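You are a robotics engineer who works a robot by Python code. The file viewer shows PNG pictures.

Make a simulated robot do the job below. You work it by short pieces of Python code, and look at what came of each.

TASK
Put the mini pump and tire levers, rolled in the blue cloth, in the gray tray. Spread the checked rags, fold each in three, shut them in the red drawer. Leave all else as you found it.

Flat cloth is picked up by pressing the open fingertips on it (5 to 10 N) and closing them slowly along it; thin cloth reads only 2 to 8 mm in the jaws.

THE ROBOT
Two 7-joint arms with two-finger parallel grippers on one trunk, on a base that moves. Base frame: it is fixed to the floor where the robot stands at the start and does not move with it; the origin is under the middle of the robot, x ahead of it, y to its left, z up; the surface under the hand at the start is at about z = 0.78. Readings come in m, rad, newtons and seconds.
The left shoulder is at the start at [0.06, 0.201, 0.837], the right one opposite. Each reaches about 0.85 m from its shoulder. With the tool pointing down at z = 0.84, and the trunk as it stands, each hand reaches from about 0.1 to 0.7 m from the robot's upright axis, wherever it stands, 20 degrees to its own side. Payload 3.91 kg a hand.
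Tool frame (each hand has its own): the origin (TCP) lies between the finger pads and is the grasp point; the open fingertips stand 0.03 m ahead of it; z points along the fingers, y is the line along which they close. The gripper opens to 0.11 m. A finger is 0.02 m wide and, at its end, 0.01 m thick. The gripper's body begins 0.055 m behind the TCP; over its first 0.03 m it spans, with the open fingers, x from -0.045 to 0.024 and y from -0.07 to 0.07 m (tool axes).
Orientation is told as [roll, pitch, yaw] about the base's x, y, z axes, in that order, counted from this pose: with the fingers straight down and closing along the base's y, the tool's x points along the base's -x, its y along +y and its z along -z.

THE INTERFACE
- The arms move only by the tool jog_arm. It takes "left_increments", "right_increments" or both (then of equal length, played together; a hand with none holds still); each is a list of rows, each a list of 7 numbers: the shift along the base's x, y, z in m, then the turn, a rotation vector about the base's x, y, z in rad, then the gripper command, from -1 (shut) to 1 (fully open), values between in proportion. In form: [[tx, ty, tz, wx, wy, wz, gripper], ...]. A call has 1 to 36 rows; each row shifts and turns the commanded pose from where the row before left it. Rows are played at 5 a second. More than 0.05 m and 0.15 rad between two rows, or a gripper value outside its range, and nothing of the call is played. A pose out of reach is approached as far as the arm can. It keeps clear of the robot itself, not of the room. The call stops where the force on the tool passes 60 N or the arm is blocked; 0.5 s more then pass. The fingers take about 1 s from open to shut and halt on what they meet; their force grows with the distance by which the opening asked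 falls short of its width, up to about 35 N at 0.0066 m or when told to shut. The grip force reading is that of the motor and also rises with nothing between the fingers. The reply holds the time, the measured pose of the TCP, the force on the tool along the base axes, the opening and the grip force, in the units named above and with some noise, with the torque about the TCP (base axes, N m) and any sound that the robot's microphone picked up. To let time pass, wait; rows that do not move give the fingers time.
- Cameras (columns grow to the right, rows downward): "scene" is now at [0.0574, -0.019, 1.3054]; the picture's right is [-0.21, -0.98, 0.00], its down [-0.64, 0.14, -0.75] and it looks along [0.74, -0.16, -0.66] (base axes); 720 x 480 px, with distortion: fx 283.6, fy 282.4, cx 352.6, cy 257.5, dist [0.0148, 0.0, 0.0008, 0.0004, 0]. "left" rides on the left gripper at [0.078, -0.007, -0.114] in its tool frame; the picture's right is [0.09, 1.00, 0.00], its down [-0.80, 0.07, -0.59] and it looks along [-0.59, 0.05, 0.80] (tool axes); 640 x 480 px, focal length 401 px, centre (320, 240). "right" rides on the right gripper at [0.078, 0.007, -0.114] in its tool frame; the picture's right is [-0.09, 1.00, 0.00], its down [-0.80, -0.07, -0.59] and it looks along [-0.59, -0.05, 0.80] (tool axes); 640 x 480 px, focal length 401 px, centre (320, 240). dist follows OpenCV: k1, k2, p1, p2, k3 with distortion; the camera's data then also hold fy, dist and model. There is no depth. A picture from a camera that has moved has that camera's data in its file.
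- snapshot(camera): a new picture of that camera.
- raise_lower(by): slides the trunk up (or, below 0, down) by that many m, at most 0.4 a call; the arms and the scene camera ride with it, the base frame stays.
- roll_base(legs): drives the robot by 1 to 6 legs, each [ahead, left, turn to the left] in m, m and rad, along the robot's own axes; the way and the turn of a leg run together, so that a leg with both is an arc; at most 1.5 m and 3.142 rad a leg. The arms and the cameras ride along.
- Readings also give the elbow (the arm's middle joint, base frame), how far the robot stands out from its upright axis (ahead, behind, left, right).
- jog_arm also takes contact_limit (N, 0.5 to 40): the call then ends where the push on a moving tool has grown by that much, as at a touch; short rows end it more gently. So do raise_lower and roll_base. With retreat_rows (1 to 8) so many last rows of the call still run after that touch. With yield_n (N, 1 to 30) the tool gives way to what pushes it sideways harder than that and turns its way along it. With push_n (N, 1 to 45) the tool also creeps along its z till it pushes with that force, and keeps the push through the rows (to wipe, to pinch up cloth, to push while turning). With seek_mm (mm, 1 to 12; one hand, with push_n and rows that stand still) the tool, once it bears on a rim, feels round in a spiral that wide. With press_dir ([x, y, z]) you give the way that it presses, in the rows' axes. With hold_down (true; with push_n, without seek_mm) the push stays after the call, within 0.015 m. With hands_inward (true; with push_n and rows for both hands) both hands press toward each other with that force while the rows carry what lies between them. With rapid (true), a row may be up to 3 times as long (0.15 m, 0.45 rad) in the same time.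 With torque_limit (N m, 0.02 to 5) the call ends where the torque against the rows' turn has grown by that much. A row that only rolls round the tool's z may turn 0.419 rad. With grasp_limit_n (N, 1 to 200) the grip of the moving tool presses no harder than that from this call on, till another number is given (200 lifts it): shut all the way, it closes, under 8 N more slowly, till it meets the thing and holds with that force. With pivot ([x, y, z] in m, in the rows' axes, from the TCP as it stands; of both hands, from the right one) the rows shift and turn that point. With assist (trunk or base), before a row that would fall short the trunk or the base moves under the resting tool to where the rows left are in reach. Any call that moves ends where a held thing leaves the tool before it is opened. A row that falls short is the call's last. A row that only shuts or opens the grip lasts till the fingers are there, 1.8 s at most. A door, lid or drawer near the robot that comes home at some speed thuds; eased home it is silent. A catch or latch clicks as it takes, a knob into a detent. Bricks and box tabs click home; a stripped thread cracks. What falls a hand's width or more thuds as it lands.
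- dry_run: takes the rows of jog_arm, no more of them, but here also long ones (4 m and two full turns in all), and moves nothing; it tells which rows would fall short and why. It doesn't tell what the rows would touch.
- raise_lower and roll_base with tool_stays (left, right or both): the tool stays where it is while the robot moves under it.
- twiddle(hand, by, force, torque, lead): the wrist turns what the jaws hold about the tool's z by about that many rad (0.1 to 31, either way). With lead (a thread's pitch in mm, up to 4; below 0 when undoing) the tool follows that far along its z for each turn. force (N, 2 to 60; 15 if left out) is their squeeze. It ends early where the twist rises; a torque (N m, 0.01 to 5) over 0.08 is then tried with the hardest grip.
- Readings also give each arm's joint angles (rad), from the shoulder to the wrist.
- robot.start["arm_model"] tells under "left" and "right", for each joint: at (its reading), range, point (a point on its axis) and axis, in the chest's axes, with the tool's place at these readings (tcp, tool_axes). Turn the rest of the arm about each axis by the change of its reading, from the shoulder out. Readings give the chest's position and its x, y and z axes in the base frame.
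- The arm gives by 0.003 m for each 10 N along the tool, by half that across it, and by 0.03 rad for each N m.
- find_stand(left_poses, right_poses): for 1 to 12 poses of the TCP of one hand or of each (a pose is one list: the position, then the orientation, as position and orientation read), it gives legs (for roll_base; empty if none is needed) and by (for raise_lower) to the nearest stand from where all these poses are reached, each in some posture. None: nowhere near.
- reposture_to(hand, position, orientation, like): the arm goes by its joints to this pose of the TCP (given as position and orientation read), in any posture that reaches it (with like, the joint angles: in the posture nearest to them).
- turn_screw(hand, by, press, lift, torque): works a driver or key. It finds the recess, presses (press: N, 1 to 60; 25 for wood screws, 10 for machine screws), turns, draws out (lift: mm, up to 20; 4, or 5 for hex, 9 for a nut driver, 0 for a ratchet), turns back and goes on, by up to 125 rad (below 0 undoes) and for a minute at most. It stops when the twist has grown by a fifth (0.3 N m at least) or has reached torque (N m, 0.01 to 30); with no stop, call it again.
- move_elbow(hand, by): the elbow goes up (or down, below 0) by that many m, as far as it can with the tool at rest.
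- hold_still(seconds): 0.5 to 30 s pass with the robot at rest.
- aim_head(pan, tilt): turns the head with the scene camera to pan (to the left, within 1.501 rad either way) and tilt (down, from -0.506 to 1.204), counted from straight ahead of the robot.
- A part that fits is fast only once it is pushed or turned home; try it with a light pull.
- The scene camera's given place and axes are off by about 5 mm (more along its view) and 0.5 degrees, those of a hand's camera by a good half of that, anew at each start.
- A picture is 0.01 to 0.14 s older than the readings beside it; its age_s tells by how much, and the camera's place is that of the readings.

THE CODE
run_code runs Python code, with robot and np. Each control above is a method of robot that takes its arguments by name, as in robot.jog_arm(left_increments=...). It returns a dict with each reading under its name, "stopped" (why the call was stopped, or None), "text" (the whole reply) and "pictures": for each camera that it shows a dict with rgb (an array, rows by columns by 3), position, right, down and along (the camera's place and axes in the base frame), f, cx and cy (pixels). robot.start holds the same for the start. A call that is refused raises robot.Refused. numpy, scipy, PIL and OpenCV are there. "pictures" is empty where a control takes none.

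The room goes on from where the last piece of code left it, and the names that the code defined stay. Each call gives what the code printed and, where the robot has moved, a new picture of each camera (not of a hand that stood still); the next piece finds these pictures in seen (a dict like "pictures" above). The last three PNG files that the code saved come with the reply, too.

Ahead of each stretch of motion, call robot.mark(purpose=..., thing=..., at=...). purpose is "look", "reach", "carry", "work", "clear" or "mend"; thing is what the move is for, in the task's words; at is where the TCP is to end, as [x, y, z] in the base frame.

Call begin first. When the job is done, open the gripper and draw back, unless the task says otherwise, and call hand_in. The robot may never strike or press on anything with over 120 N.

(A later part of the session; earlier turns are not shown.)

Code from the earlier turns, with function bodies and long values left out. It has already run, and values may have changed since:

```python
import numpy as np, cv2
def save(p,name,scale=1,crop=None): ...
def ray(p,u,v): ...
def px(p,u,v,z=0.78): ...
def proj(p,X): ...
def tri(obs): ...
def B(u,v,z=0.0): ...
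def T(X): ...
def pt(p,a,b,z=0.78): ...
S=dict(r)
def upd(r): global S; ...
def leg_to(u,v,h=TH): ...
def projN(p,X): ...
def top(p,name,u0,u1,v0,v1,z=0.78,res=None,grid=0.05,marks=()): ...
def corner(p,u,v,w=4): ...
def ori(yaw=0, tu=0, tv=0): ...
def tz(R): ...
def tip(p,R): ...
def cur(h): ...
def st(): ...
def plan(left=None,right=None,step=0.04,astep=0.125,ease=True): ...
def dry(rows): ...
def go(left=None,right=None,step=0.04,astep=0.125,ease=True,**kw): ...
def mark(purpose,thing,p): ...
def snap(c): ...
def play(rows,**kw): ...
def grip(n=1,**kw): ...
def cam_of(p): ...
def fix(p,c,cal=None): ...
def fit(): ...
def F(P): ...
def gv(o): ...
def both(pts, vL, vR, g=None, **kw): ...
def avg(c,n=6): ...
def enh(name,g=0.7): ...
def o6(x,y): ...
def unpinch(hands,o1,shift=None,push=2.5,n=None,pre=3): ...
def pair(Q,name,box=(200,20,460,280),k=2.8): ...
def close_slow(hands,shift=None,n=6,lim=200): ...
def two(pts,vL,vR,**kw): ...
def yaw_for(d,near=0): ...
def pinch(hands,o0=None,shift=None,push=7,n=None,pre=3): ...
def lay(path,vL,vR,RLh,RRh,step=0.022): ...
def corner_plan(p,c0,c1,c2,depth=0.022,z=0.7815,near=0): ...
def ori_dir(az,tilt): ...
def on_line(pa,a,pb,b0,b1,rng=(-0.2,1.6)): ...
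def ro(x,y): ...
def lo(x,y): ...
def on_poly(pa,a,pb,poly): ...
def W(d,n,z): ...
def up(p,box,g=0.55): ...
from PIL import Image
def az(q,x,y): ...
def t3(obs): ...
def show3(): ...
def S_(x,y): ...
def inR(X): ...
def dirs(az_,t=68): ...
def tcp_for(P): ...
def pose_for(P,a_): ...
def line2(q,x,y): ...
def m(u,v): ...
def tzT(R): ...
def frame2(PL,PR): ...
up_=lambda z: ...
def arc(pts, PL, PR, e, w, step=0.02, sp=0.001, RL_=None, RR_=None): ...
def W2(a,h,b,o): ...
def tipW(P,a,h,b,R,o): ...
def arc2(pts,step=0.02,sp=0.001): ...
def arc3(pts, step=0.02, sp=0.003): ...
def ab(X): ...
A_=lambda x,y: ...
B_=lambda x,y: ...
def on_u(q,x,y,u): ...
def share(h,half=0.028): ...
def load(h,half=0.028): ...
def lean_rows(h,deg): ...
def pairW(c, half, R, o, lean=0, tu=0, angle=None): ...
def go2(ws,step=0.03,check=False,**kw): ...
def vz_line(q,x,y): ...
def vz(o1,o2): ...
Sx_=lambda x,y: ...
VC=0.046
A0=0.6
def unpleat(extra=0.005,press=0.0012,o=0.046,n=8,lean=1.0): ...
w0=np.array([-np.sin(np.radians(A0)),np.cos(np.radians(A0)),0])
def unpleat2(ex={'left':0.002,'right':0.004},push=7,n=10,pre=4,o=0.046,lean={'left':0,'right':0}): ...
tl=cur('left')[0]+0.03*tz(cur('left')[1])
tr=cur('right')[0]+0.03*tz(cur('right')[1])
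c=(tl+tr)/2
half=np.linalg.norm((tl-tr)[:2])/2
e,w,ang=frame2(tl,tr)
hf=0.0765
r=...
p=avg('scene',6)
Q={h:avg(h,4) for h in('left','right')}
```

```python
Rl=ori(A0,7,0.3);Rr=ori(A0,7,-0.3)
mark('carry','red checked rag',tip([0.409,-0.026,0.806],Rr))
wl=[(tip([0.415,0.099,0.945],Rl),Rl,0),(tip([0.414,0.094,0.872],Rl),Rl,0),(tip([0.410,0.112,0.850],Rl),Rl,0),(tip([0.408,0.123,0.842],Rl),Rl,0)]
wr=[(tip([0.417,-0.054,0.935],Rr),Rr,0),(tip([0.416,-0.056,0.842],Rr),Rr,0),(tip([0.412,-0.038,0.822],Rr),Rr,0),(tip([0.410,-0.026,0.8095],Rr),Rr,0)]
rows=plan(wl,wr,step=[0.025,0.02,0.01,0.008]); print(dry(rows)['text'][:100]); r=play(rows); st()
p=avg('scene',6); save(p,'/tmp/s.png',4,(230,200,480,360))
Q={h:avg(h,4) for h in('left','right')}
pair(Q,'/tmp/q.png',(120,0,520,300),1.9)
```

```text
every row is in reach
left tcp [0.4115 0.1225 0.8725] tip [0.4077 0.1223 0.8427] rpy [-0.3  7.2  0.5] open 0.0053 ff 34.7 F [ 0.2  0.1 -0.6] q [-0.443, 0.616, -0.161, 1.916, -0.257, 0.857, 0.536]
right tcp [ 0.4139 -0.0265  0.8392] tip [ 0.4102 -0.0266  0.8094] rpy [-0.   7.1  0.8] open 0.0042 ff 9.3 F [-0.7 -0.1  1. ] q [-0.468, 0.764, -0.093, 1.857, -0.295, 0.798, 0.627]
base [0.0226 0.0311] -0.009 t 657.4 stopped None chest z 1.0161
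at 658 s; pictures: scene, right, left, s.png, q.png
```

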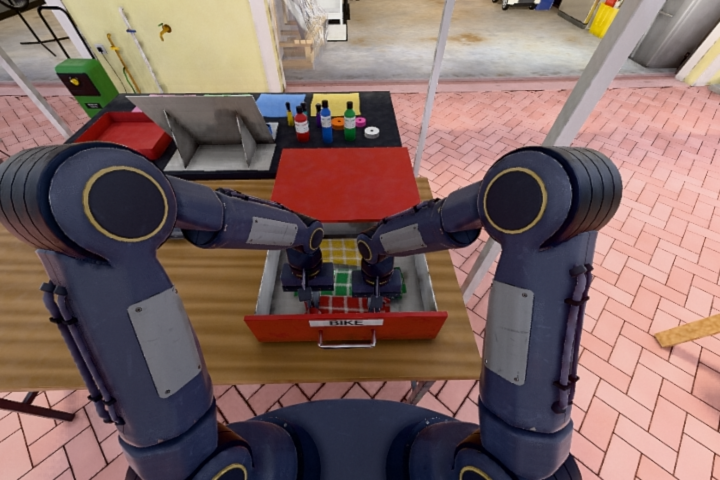

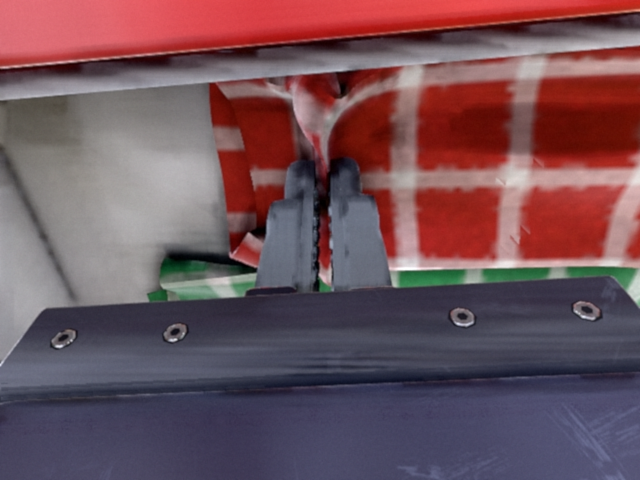

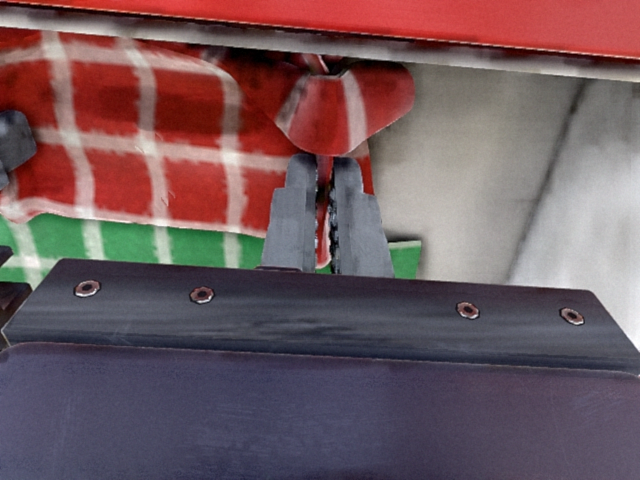

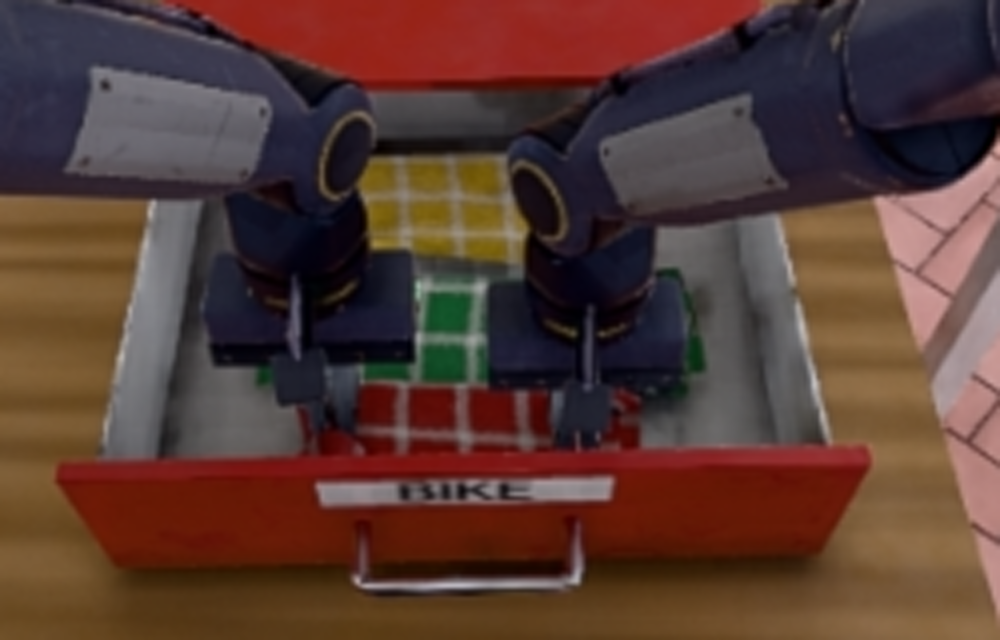

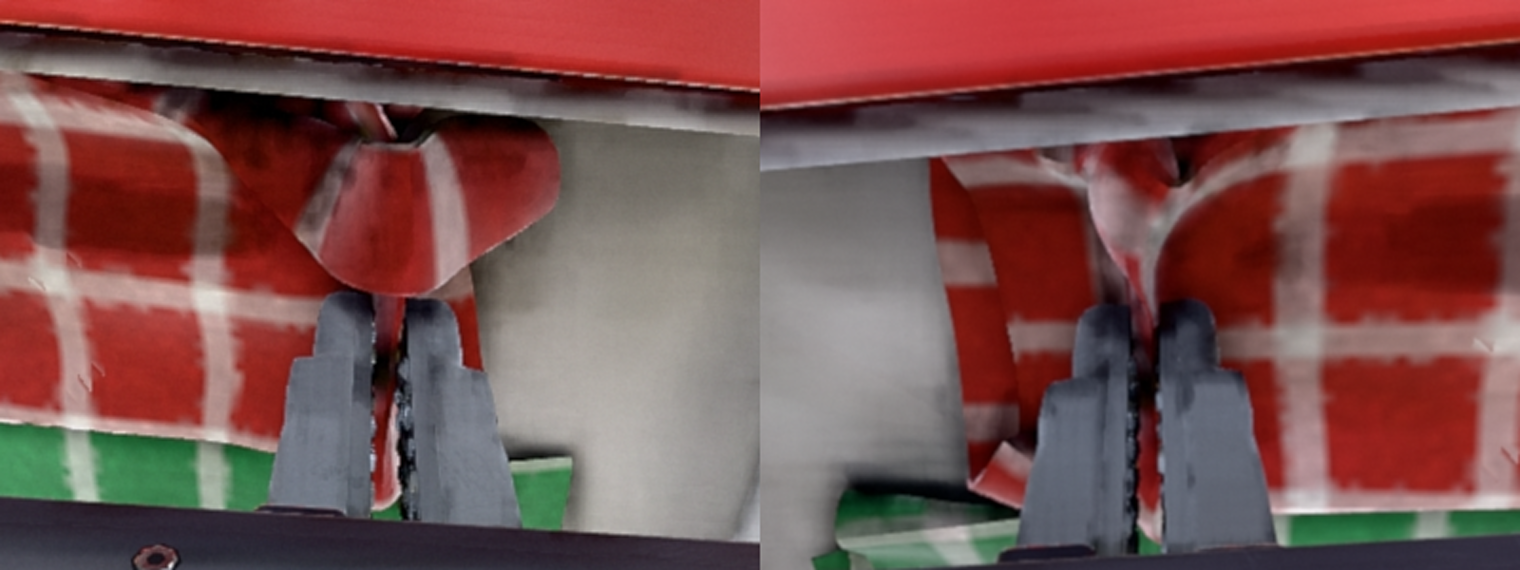

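```python
def unpleat1(h,extra=0.002,push=7,n=10,pre=4,o=0.05,lean=0.8,o0=0.005):
    sg=1 if h=='left' else -1
    d=B(*(sg*((o-o0)/2+extra)*w0))/n; rv=B(-sg*np.radians(lean),0,0)/pre
    rows=[[0,0,0,*map(float,rv),-1.0]]*pre+[[*map(float,d),0,0,0,gv(o0+(o-o0)*(i+1)/n)] for i in range(n)]+[[0,0,0,0,0,0,gv(o)]]*2
    return play({h:rows},push_n=push,press_dir=[0,0,-1])
mark('work','red checked rag',tip([0.41,-0.05,0.804],Rr))
r=unpleat1('right',extra=0.002,lean=1.0); st(); print(load('right',0.03))
Q['right']=avg('right',4); save(Q['right'],'/tmp/r.png',2.4,(100,10,600,300))
```

```text
left tcp [0.4117 0.1219 0.8721] tip [0.408  0.1215 0.8423] rpy [-0.6  7.1  0.4] open 0.0053 ff 35.8 F [ 0.7 -2.8 -1.1] q [-0.442, 0.618, -0.159, 1.916, -0.253, 0.853, 0.532]
right tcp [ 0.4147 -0.0488  0.8336] tip [ 0.4112 -0.0482  0.8038] rpy [1.4 6.6 0.9] open 0.0493 ff 0.1 F [-0.3  3.8  7. ] q [-0.407, 0.738, -0.098, 1.897, -0.302, 0.752, 0.569]
base [0.0226 0.0311] -0.009 t 660.9 stopped None chest z 1.0161
(np.float64(1.263094243148271), np.float64(5.736905756851729))
at 661 s; pictures: scene, right, r.png
```

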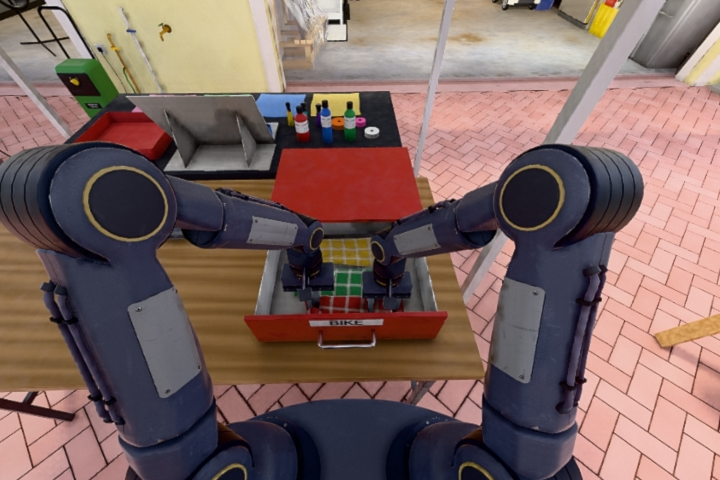

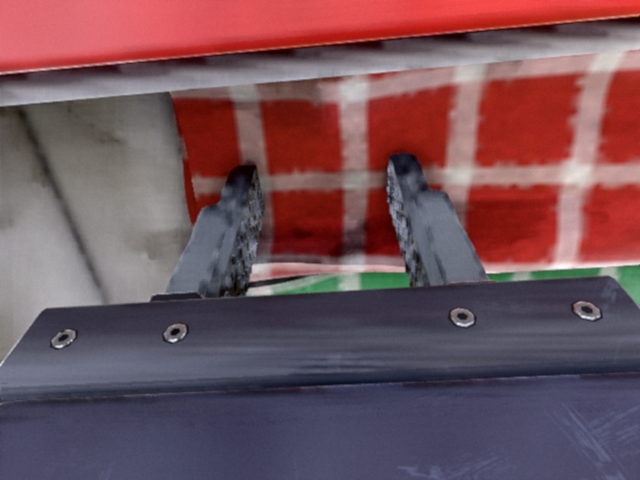

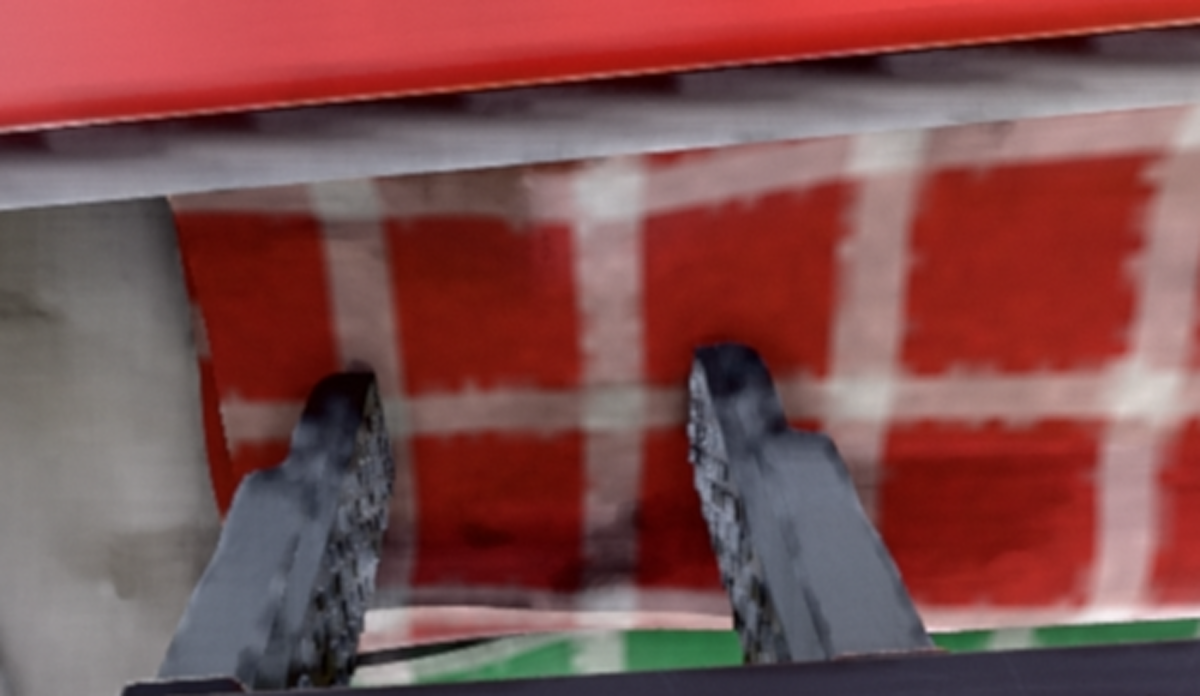

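```python
mark('carry','red checked rag',tip([0.409,0.103,0.8095],Rl))
rows=plan(left=[(tip([0.408,0.121,0.830],Rl),Rl,0),(tip([0.409,0.109,0.817],Rl),Rl,0),(tip([0.409,0.1025,0.8095],Rl),Rl,0)],step=0.007)
print(dry(rows)['text'][:100]); play(rows); st()
Q={h:avg(h,4) for h in('left','right')}
pair(Q,'/tmp/q.png',(120,0,520,300),1.9)
```

```text
every row is in reach
left tcp [0.412  0.1036 0.8406] tip [0.4085 0.1037 0.8108] rpy [0.2 6.7 0.7] open 0.0053 ff 34.8 F [-0.4  0.5  5.2] q [-0.469, 0.721, -0.164, 1.908, -0.264, 0.766, 0.586]
right tcp [ 0.4143 -0.0501  0.8335] tip [ 0.4109 -0.0496  0.8037] rpy [1.1 6.6 0.9] open 0.0497 ff 0.0 F [-0.4  0.9  6.9] q [-0.408, 0.738, -0.099, 1.897, -0.305, 0.754, 0.571]
base [0.0225 0.0311] -0.009 t 662.7 stopped None chest z 1.0162
at 663 s; pictures: scene, left, q.png
```

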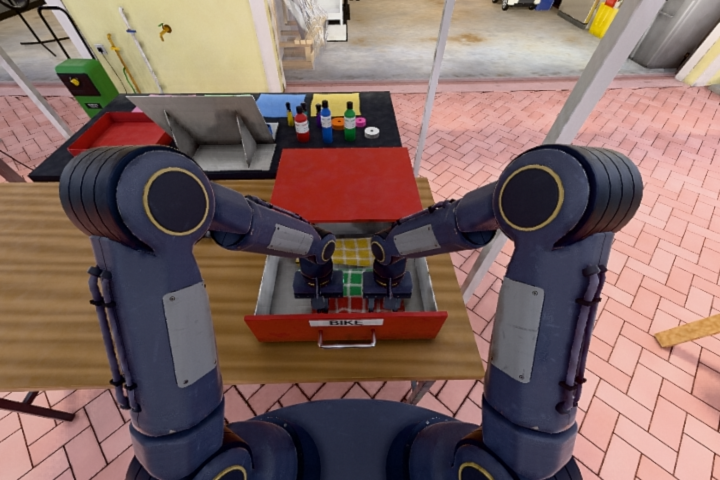

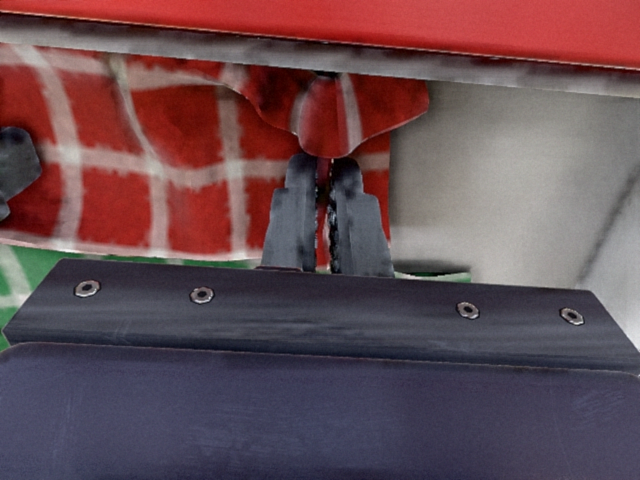

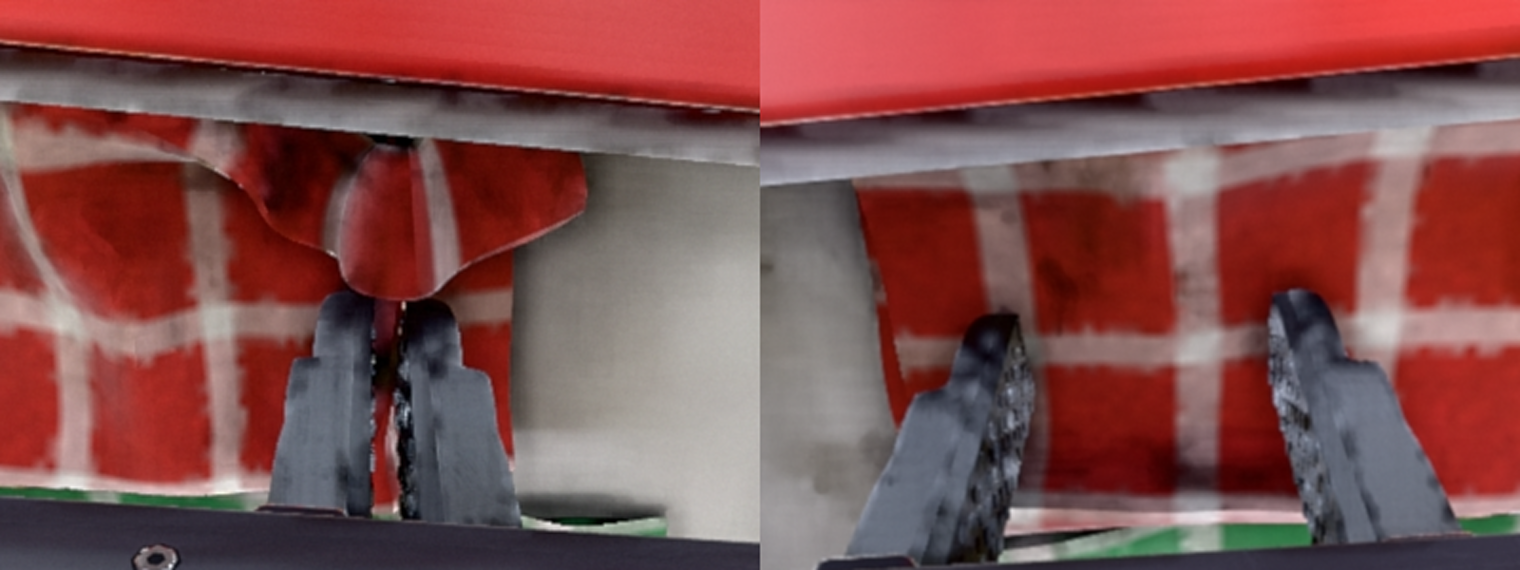

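```python
mark('work','red checked rag',tip([0.409,0.148,0.804],Rl))
d=B(*(0.020*w0))/4; rv=B(-np.radians(1.0),0,0)/4
n=10;d2=B(*((0.0225+0.003)*w0))/n
rows=[[*map(float,d),*map(float,rv),-1.0]]*4+[[*map(float,d2),0,0,0,gv(0.005+0.045*(i+1)/n)] for i in range(n)]+[[0,0,0,0,0,0,gv(0.05)]]*2
r=play({'left':rows},push_n=6,press_dir=[0,0,-1]); st(); print(load('left',0.03))
Q={h:avg(h,4) for h in('left','right')}
pair(Q,'/tmp/q.png',(120,0,520,300),1.9)
```

```text
left tcp [0.4132 0.1476 0.8334] tip [0.4097 0.1473 0.8036] rpy [-0.6  6.8  0.3] open 0.05 ff 0.1 F [ 0.4 -3.8  6.2] q [-0.363, 0.677, -0.182, 1.953, -0.284, 0.73, 0.48]
right tcp [ 0.4144 -0.0499  0.8335] tip [ 0.4108 -0.0493  0.8037] rpy [1.2 6.7 0.9] open 0.0493 ff 0.0 F [-0.6  2.1  6.9] q [-0.408, 0.738, -0.099, 1.897, -0.304, 0.754, 0.571]
base [0.0226 0.0311] -0.009 t 666.2 stopped None chest z 1.0161
(np.float64(5.975437982807092), np.float64(0.2245620171929077))
at 666 s; pictures: scene, left, q.png
```

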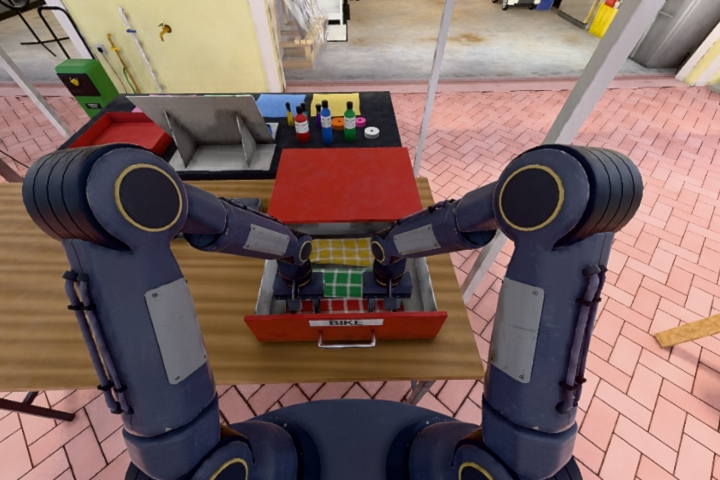

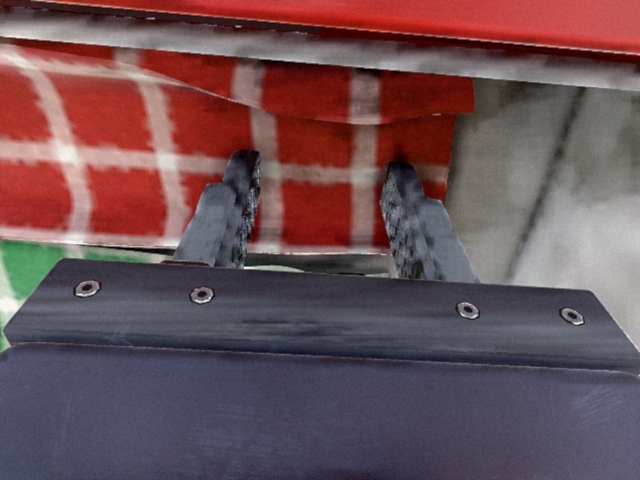

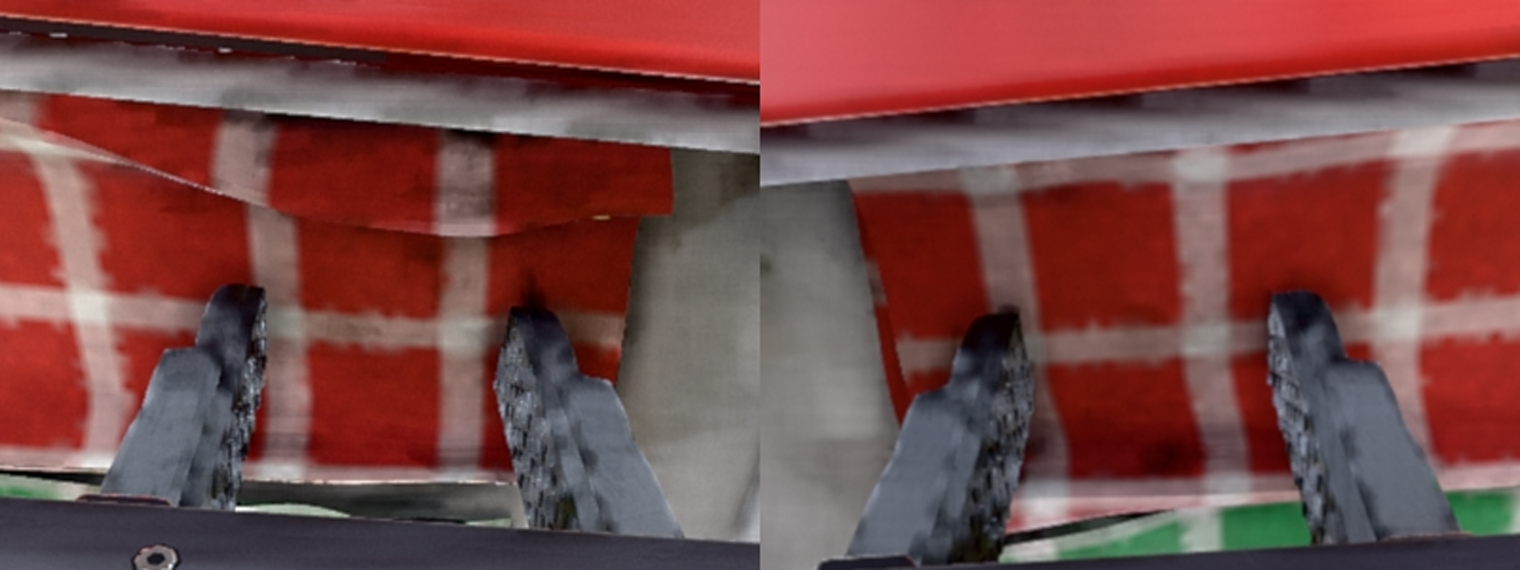

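```python
mark('work','red checked rag',tip([0.384,0.146,0.809],Rl))
Rl=ori(A0,8,0)
o=np.array([0,-0.002,0.0015])
go(left=[(tip(o+[0.4095,0.147,0.811],Rl),Rl,0.05)],step=0.008,ease=False)
p0,R_=cur('left'); tp=p0+0.03*tz(R_); print(tp)
r=go(left=[(tip([0.385,tp[1],0.8095],Rl),Rl,0.05)],step=0.006,ease=False,contact_limit=5); st()
Q={h:avg(h,4) for h in('left','right')}
pair(Q,'/tmp/q.png',(120,0,520,300),1.9)
```

```text
[0.409  0.1464 0.8099]
left tcp [0.3884 0.146  0.8399] tip [0.3842 0.1459 0.8102] rpy [-0.1  7.9  0.6] open 0.0504 ff 0.1 F [ 0.4 -0.3 -0.2] q [-0.4, 0.635, -0.187, 2.025, -0.284, 0.731, 0.518]
right tcp [ 0.4144 -0.05    0.8335] tip [ 0.4109 -0.0495  0.8037] rpy [1.1 6.7 0.9] open 0.0497 ff 0.1 F [-0.7  0.9  7. ] q [-0.408, 0.738, -0.099, 1.897, -0.305, 0.754, 0.571]
base [0.0226 0.0311] -0.009 t 669.4 stopped None chest z 1.0161
at 669 s; pictures: scene, left, q.png
```

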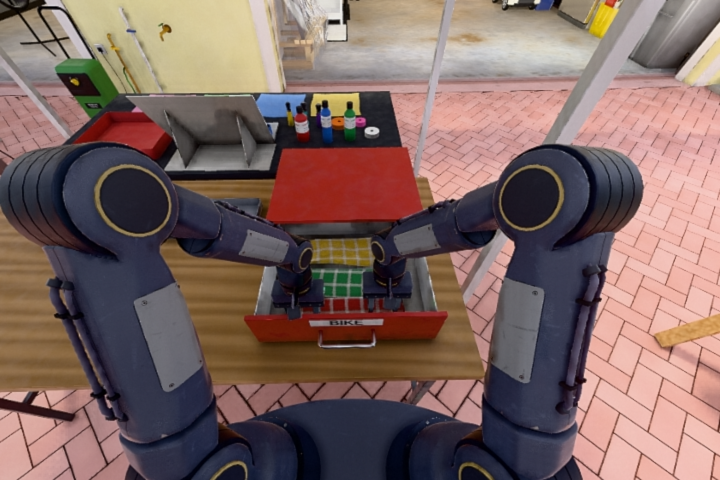

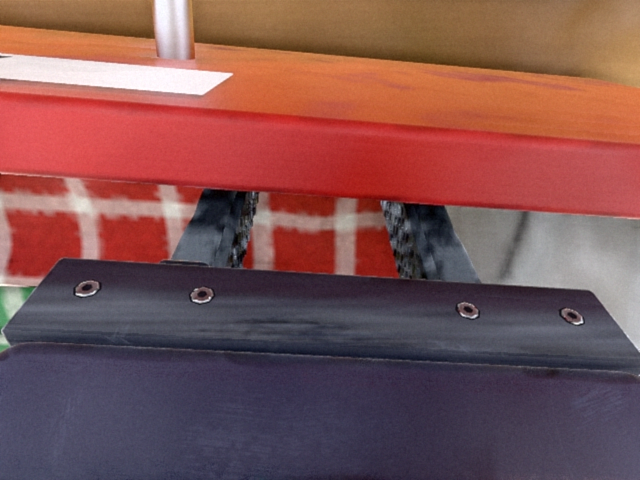

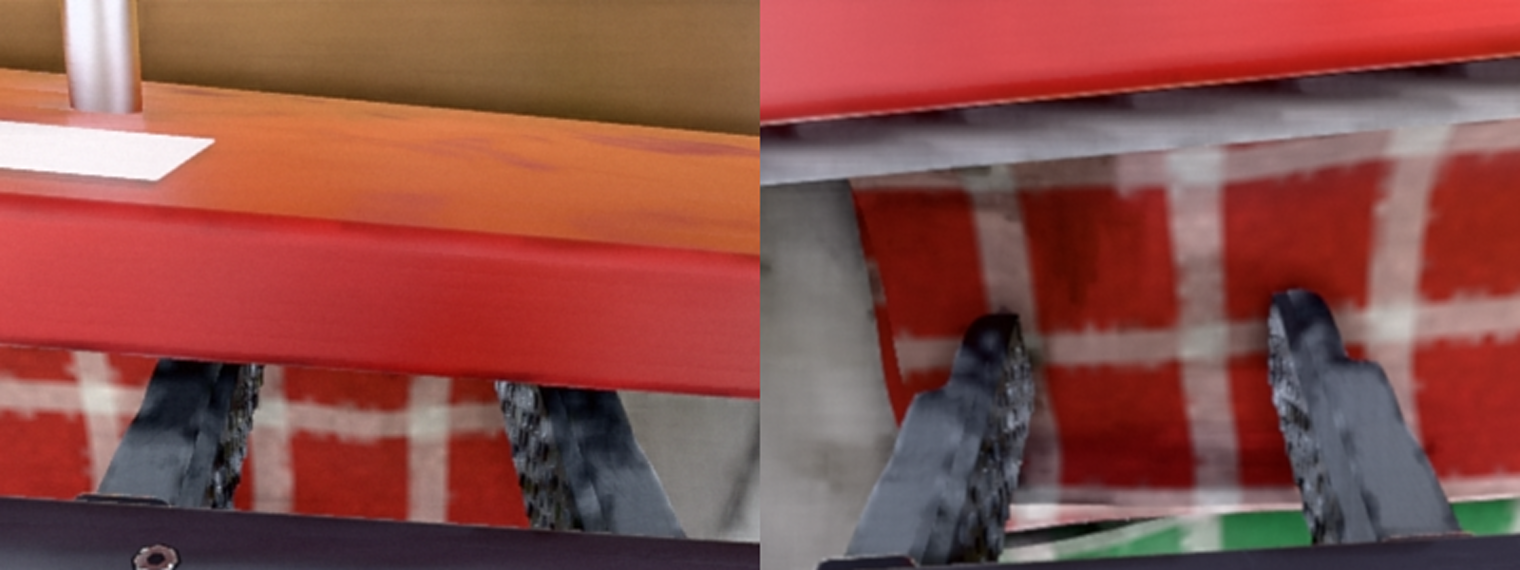

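```python
mark('clear','red checked rag',(0.425,0.17,0.985))
Rl=ori(A0,14,0);Rr=ori(A0,14,0)
pl,_=cur('left');pr,_=cur('right')
rows=plan(left=[(pl+[0.001,0,0.03],None,0.05),(tip([0.42,0.17,0.955],Rl),Rl,0.05)],right=[(pr+[0,0,0.035],None,0.05),(tip([0.42,-0.03,0.955],Rr),Rr,0.04)],step=[0.015,0.035])
print(dry(rows)['text'][:100]); play(rows); st()
Q={h:avg(h,6) for h in('left','right')}
pair(Q,'/tmp/q.png',(0,0,640,300),1.25)
top(Q['left'],'/tmp/tl.png',0.33,0.56,-0.10,0.26,z=0.806)
top(Q['right'],'/tmp/tr.png',0.33,0.56,-0.16,0.2,z=0.806)
```

```text
every row is in reach
left tcp [0.427  0.1708 0.9843] tip [0.4197 0.1707 0.9552] rpy [-0.1 13.9  0.6] open 0.0504 ff 0.1 F [ 0.3 -0.  -0.6] q [-0.387, 0.445, -0.155, 1.693, -0.204, 1.337, 0.38]
right tcp [ 0.4273 -0.0313  0.982 ] tip [ 0.4199 -0.0311  0.9529] rpy [ 0.5 14.2  0.7] open 0.0399 ff 0.0 F [-0.5 -0.2  0.8] q [-0.473, 0.578, -0.031, 1.597, -0.182, 1.347, 0.541]
base [0.0226 0.0311] -0.009 t 671.3 stopped None chest z 1.0161
at 671 s; pictures: scene, right, left, q.png, tl.png, tr.png
```

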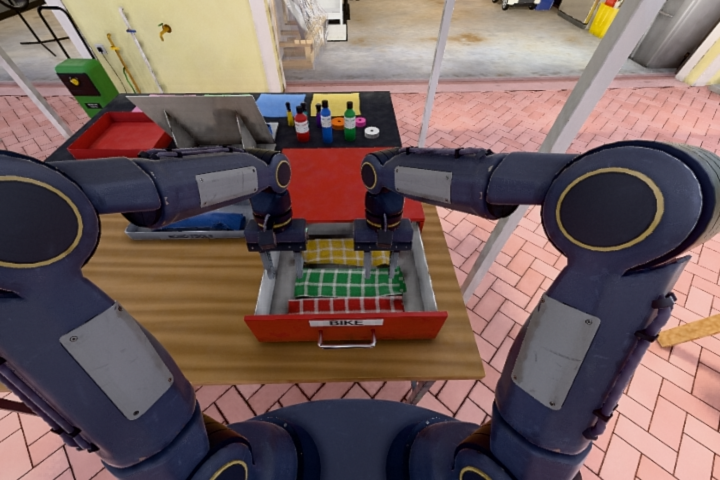

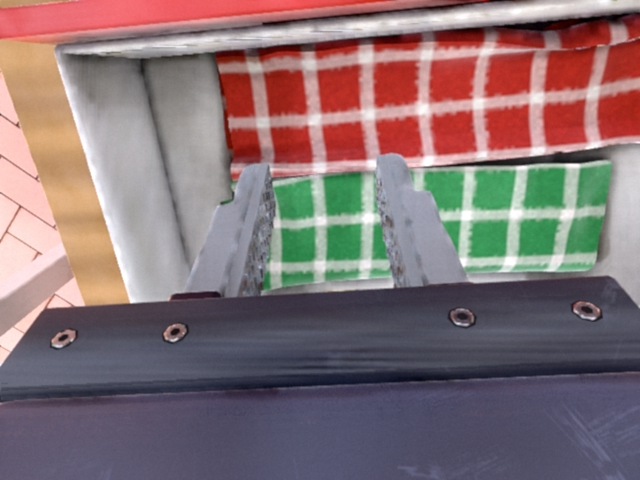

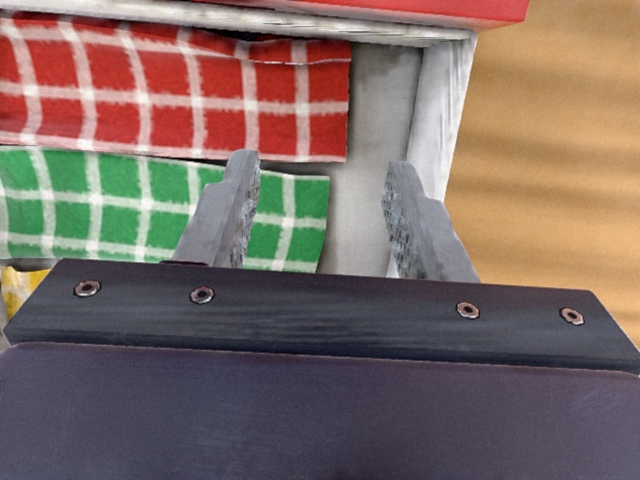

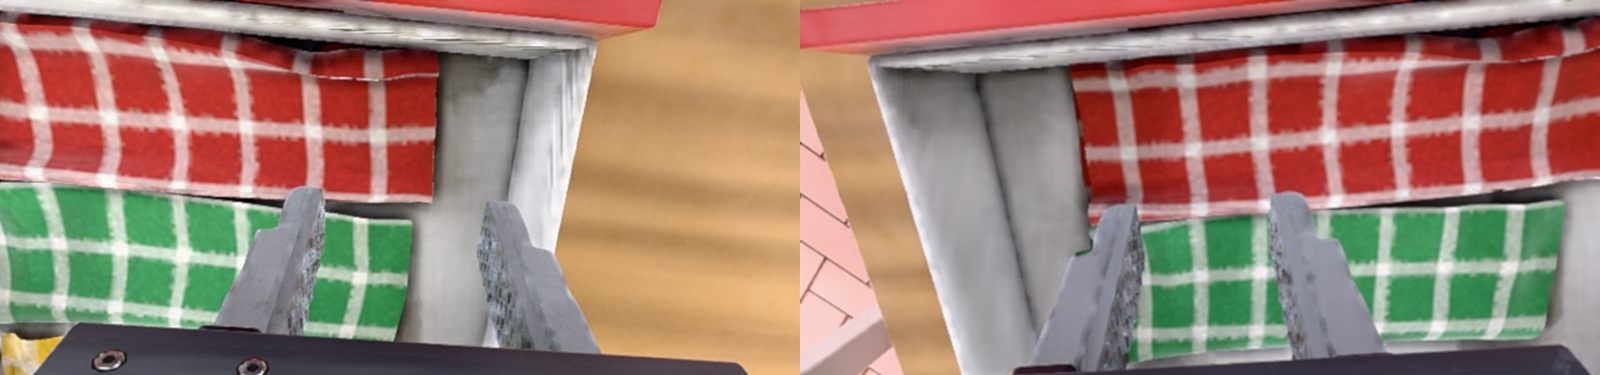

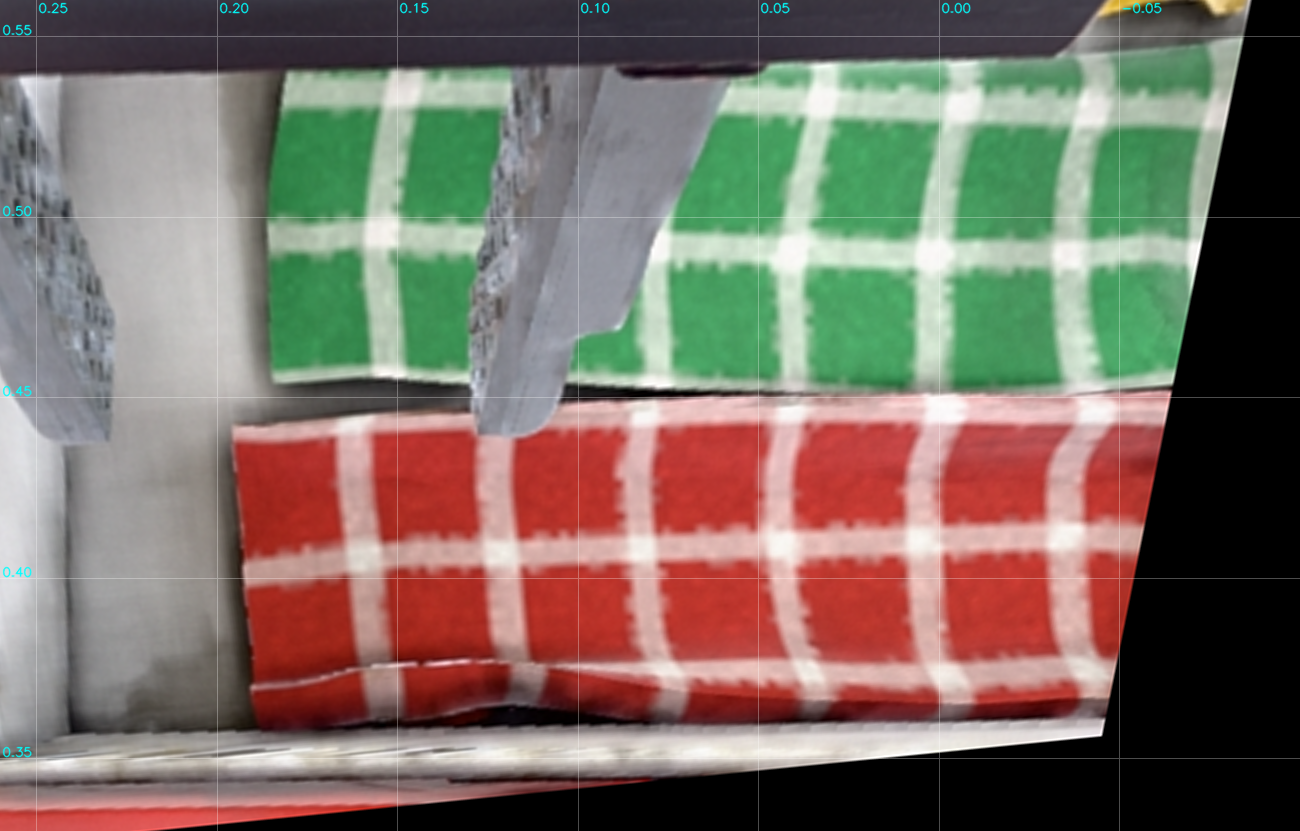

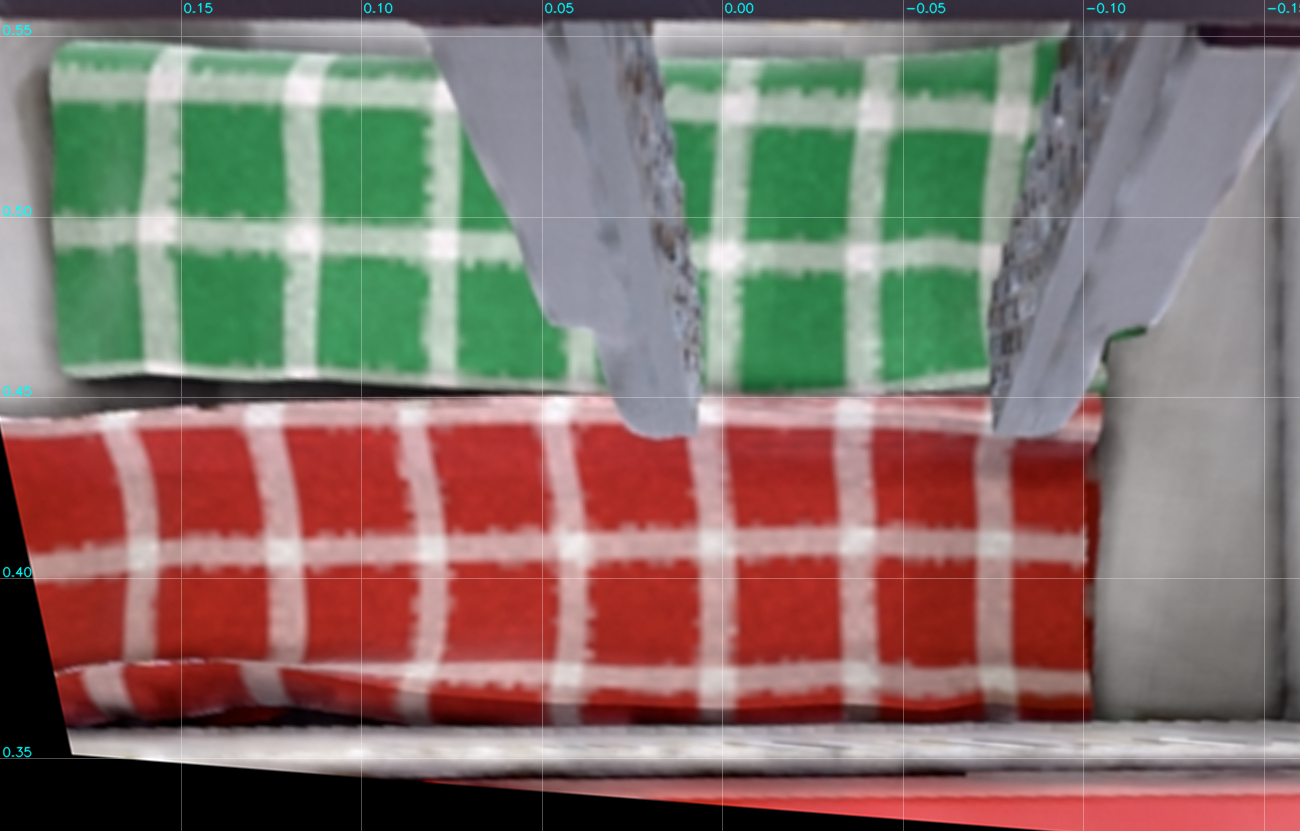

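```python
Q={h:avg(h,12) for h in('left','right')}
a=Q['left']['rgb'][0:130,90:400];b=Q['right']['rgb'][0:130,330:640]
im=np.vstack([a,b]).astype(float)/255; im=(im**0.7*255).astype(np.uint8)
Image.fromarray(cv2.resize(im,None,fx=4.4,fy=4.4,interpolation=cv2.INTER_CUBIC)).save('/tmp/z.png')
p=avg('scene',8); save(p,'/tmp/s.png',5,(230,200,480,360))
for n,(a,b,z) in {'barL':(322,346,0.852),'barR':(373,346,0.852),'panelL':(245,317,0.916),'panelR':(447,313,0.916),'boxL':(267,221,0.918),'boxR':(424,217,0.918)}.items(): print(n,np.round(pt(p,a,b,z),4))
```

```text
barL [0.3006 0.0958 0.852 ]
barR [ 0.2994 -0.0168  0.852 ]
panelL [0.3411 0.2552 0.916 ]
panelR [ 0.346  -0.1734  0.916 ]
boxL [0.6263 0.2587 0.918 ]
boxR [ 0.6369 -0.1719  0.918 ]
at 671 s; pictures: z.png, s.png
```

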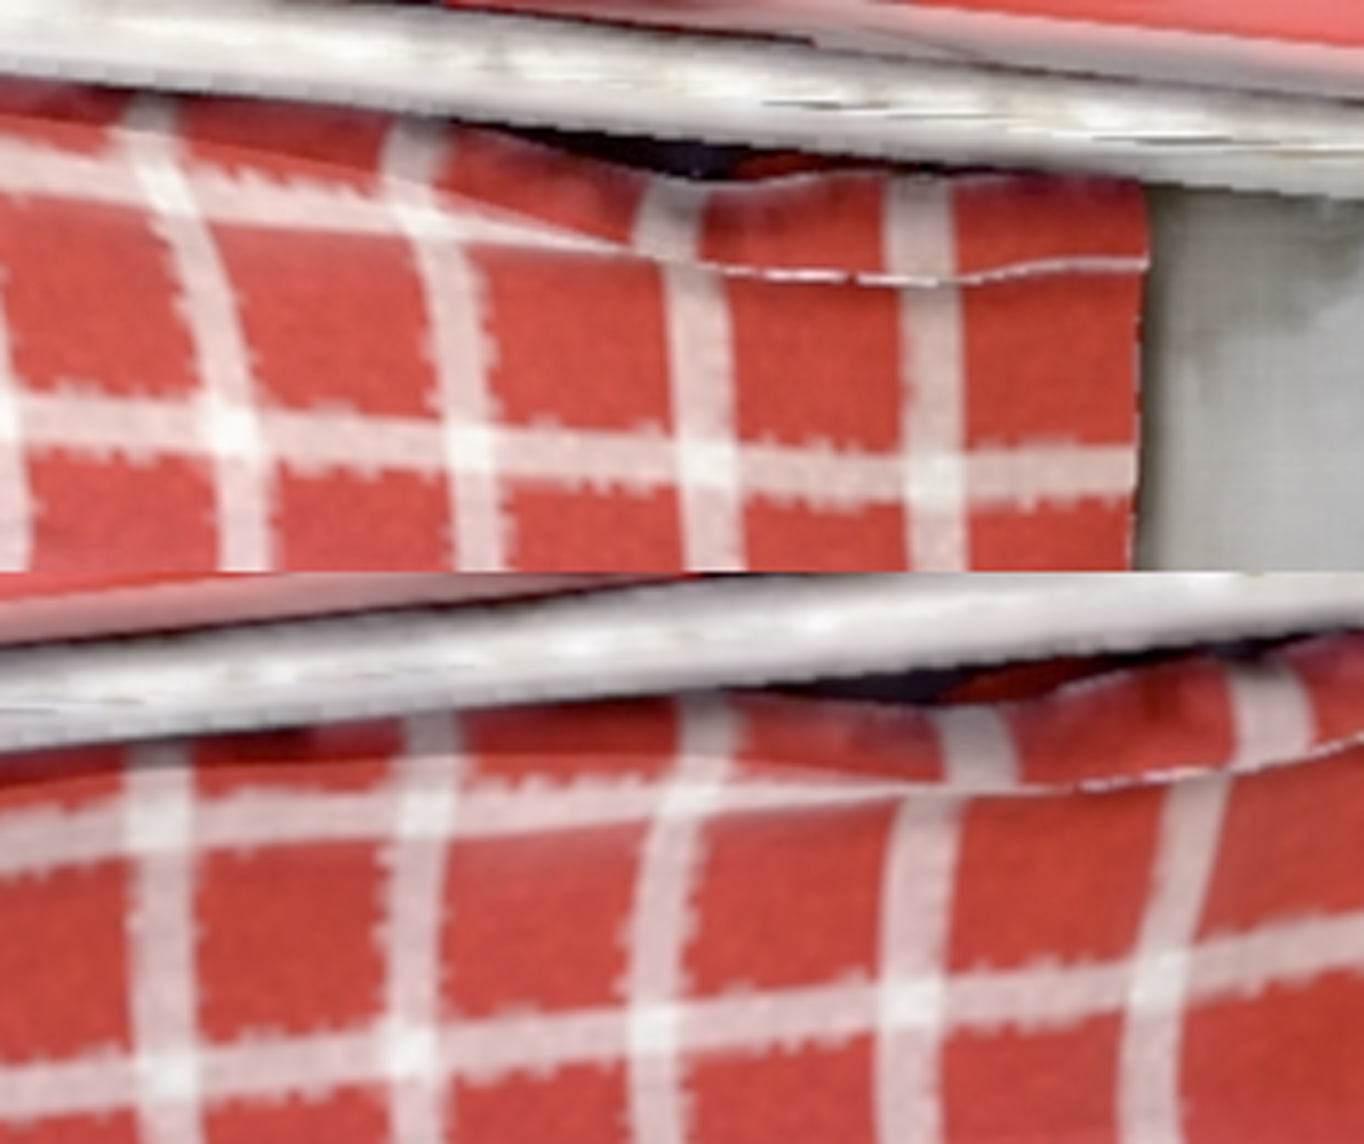

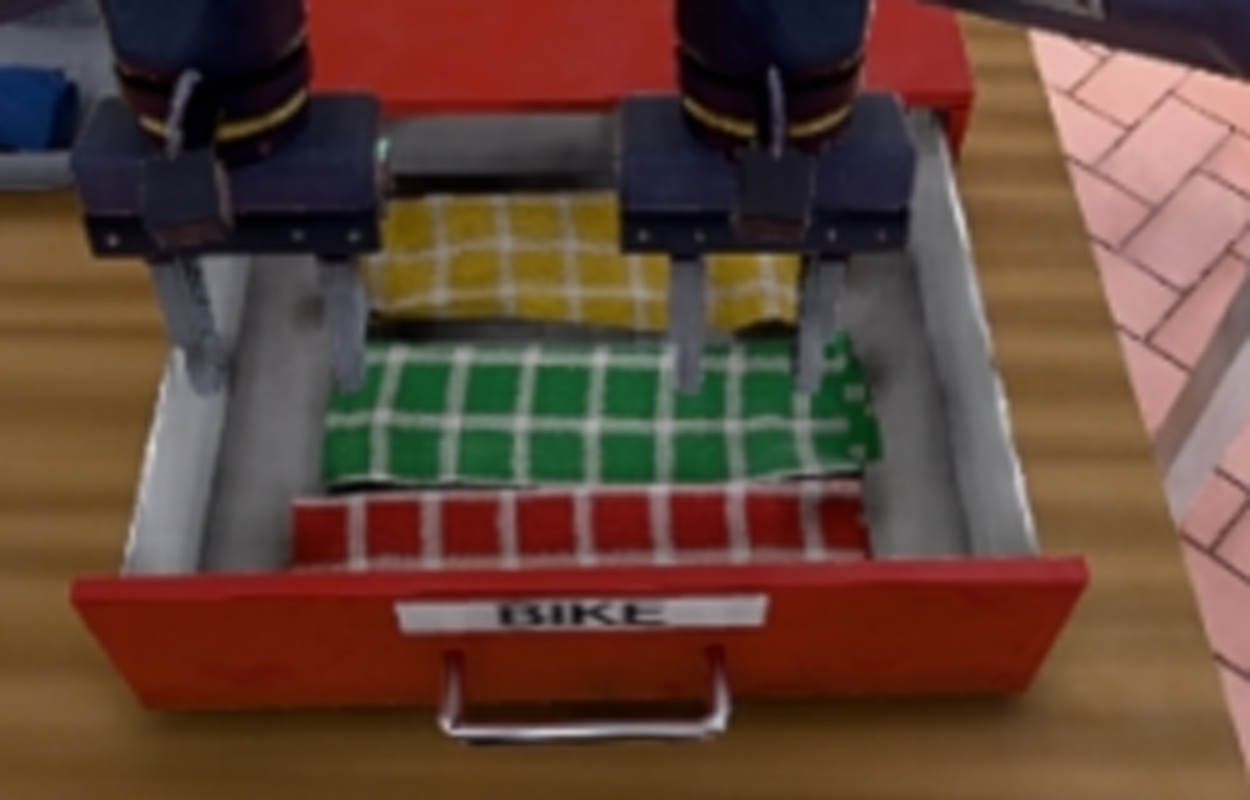

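```python
Rp=ori(A0,-4,0); Rl=ori(0,0,0)
wl=[([0.41,0.23,1.0],ori(0,8,0),0.05),([0.38,0.31,1.01],Rl,0.05),None,None]
wr=[(tip([0.34,0.005,0.96],ori(A0,6,0)),ori(A0,6,0),0.036),(tip([0.275,0.04,0.925],Rp),Rp,0.03),(tip([0.272,0.04,0.838],Rp),Rp,0.03),(tip([0.57,0.0435,0.838],Rp),Rp,0.03)]
rows=plan(wl,wr,step=0.035); print(dry(rows)['text'][:600])
```

```text
every row is in reach
at 671 s; pictures: scene
```

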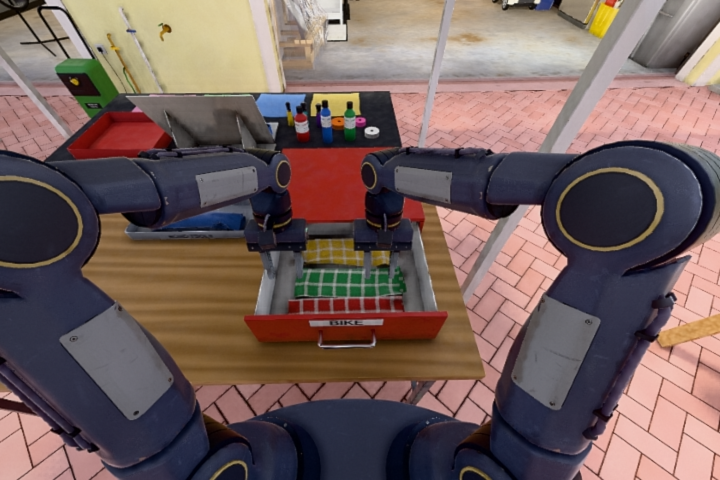

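```python
mark('reach','red drawer',tip([0.272,0.04,0.838],Rp))
r=go(wl[:3],wr[:3],step=[0.035,0.03,0.025]); st()
Q['right']=avg('right',4); save(Q['right'],'/tmp/r.png',1.6)
```

```text
left tcp [0.3807 0.3096 1.0091] tip [0.3806 0.3097 0.9791] rpy [ 0.1  0.3 -0.2] open 0.0504 ff 0.1 F [ 0.4  0.4 -0.3] q [-0.234, 0.037, -0.269, 1.941, -0.372, 1.182, 0.119]
right tcp [0.2696 0.0401 0.8678] tip [0.2717 0.0401 0.8379] rpy [-0.1 -3.9  0.5] open 0.0297 ff 0.0 F [-0.6 -0.4  0.9] q [-0.929, 0.604, -0.033, 2.246, -0.475, 0.579, 1.302]
base [0.0225 0.0311] -0.009 t 673.7 stopped None chest z 1.0161
at 674 s; pictures: scene, right, left, r.png
```

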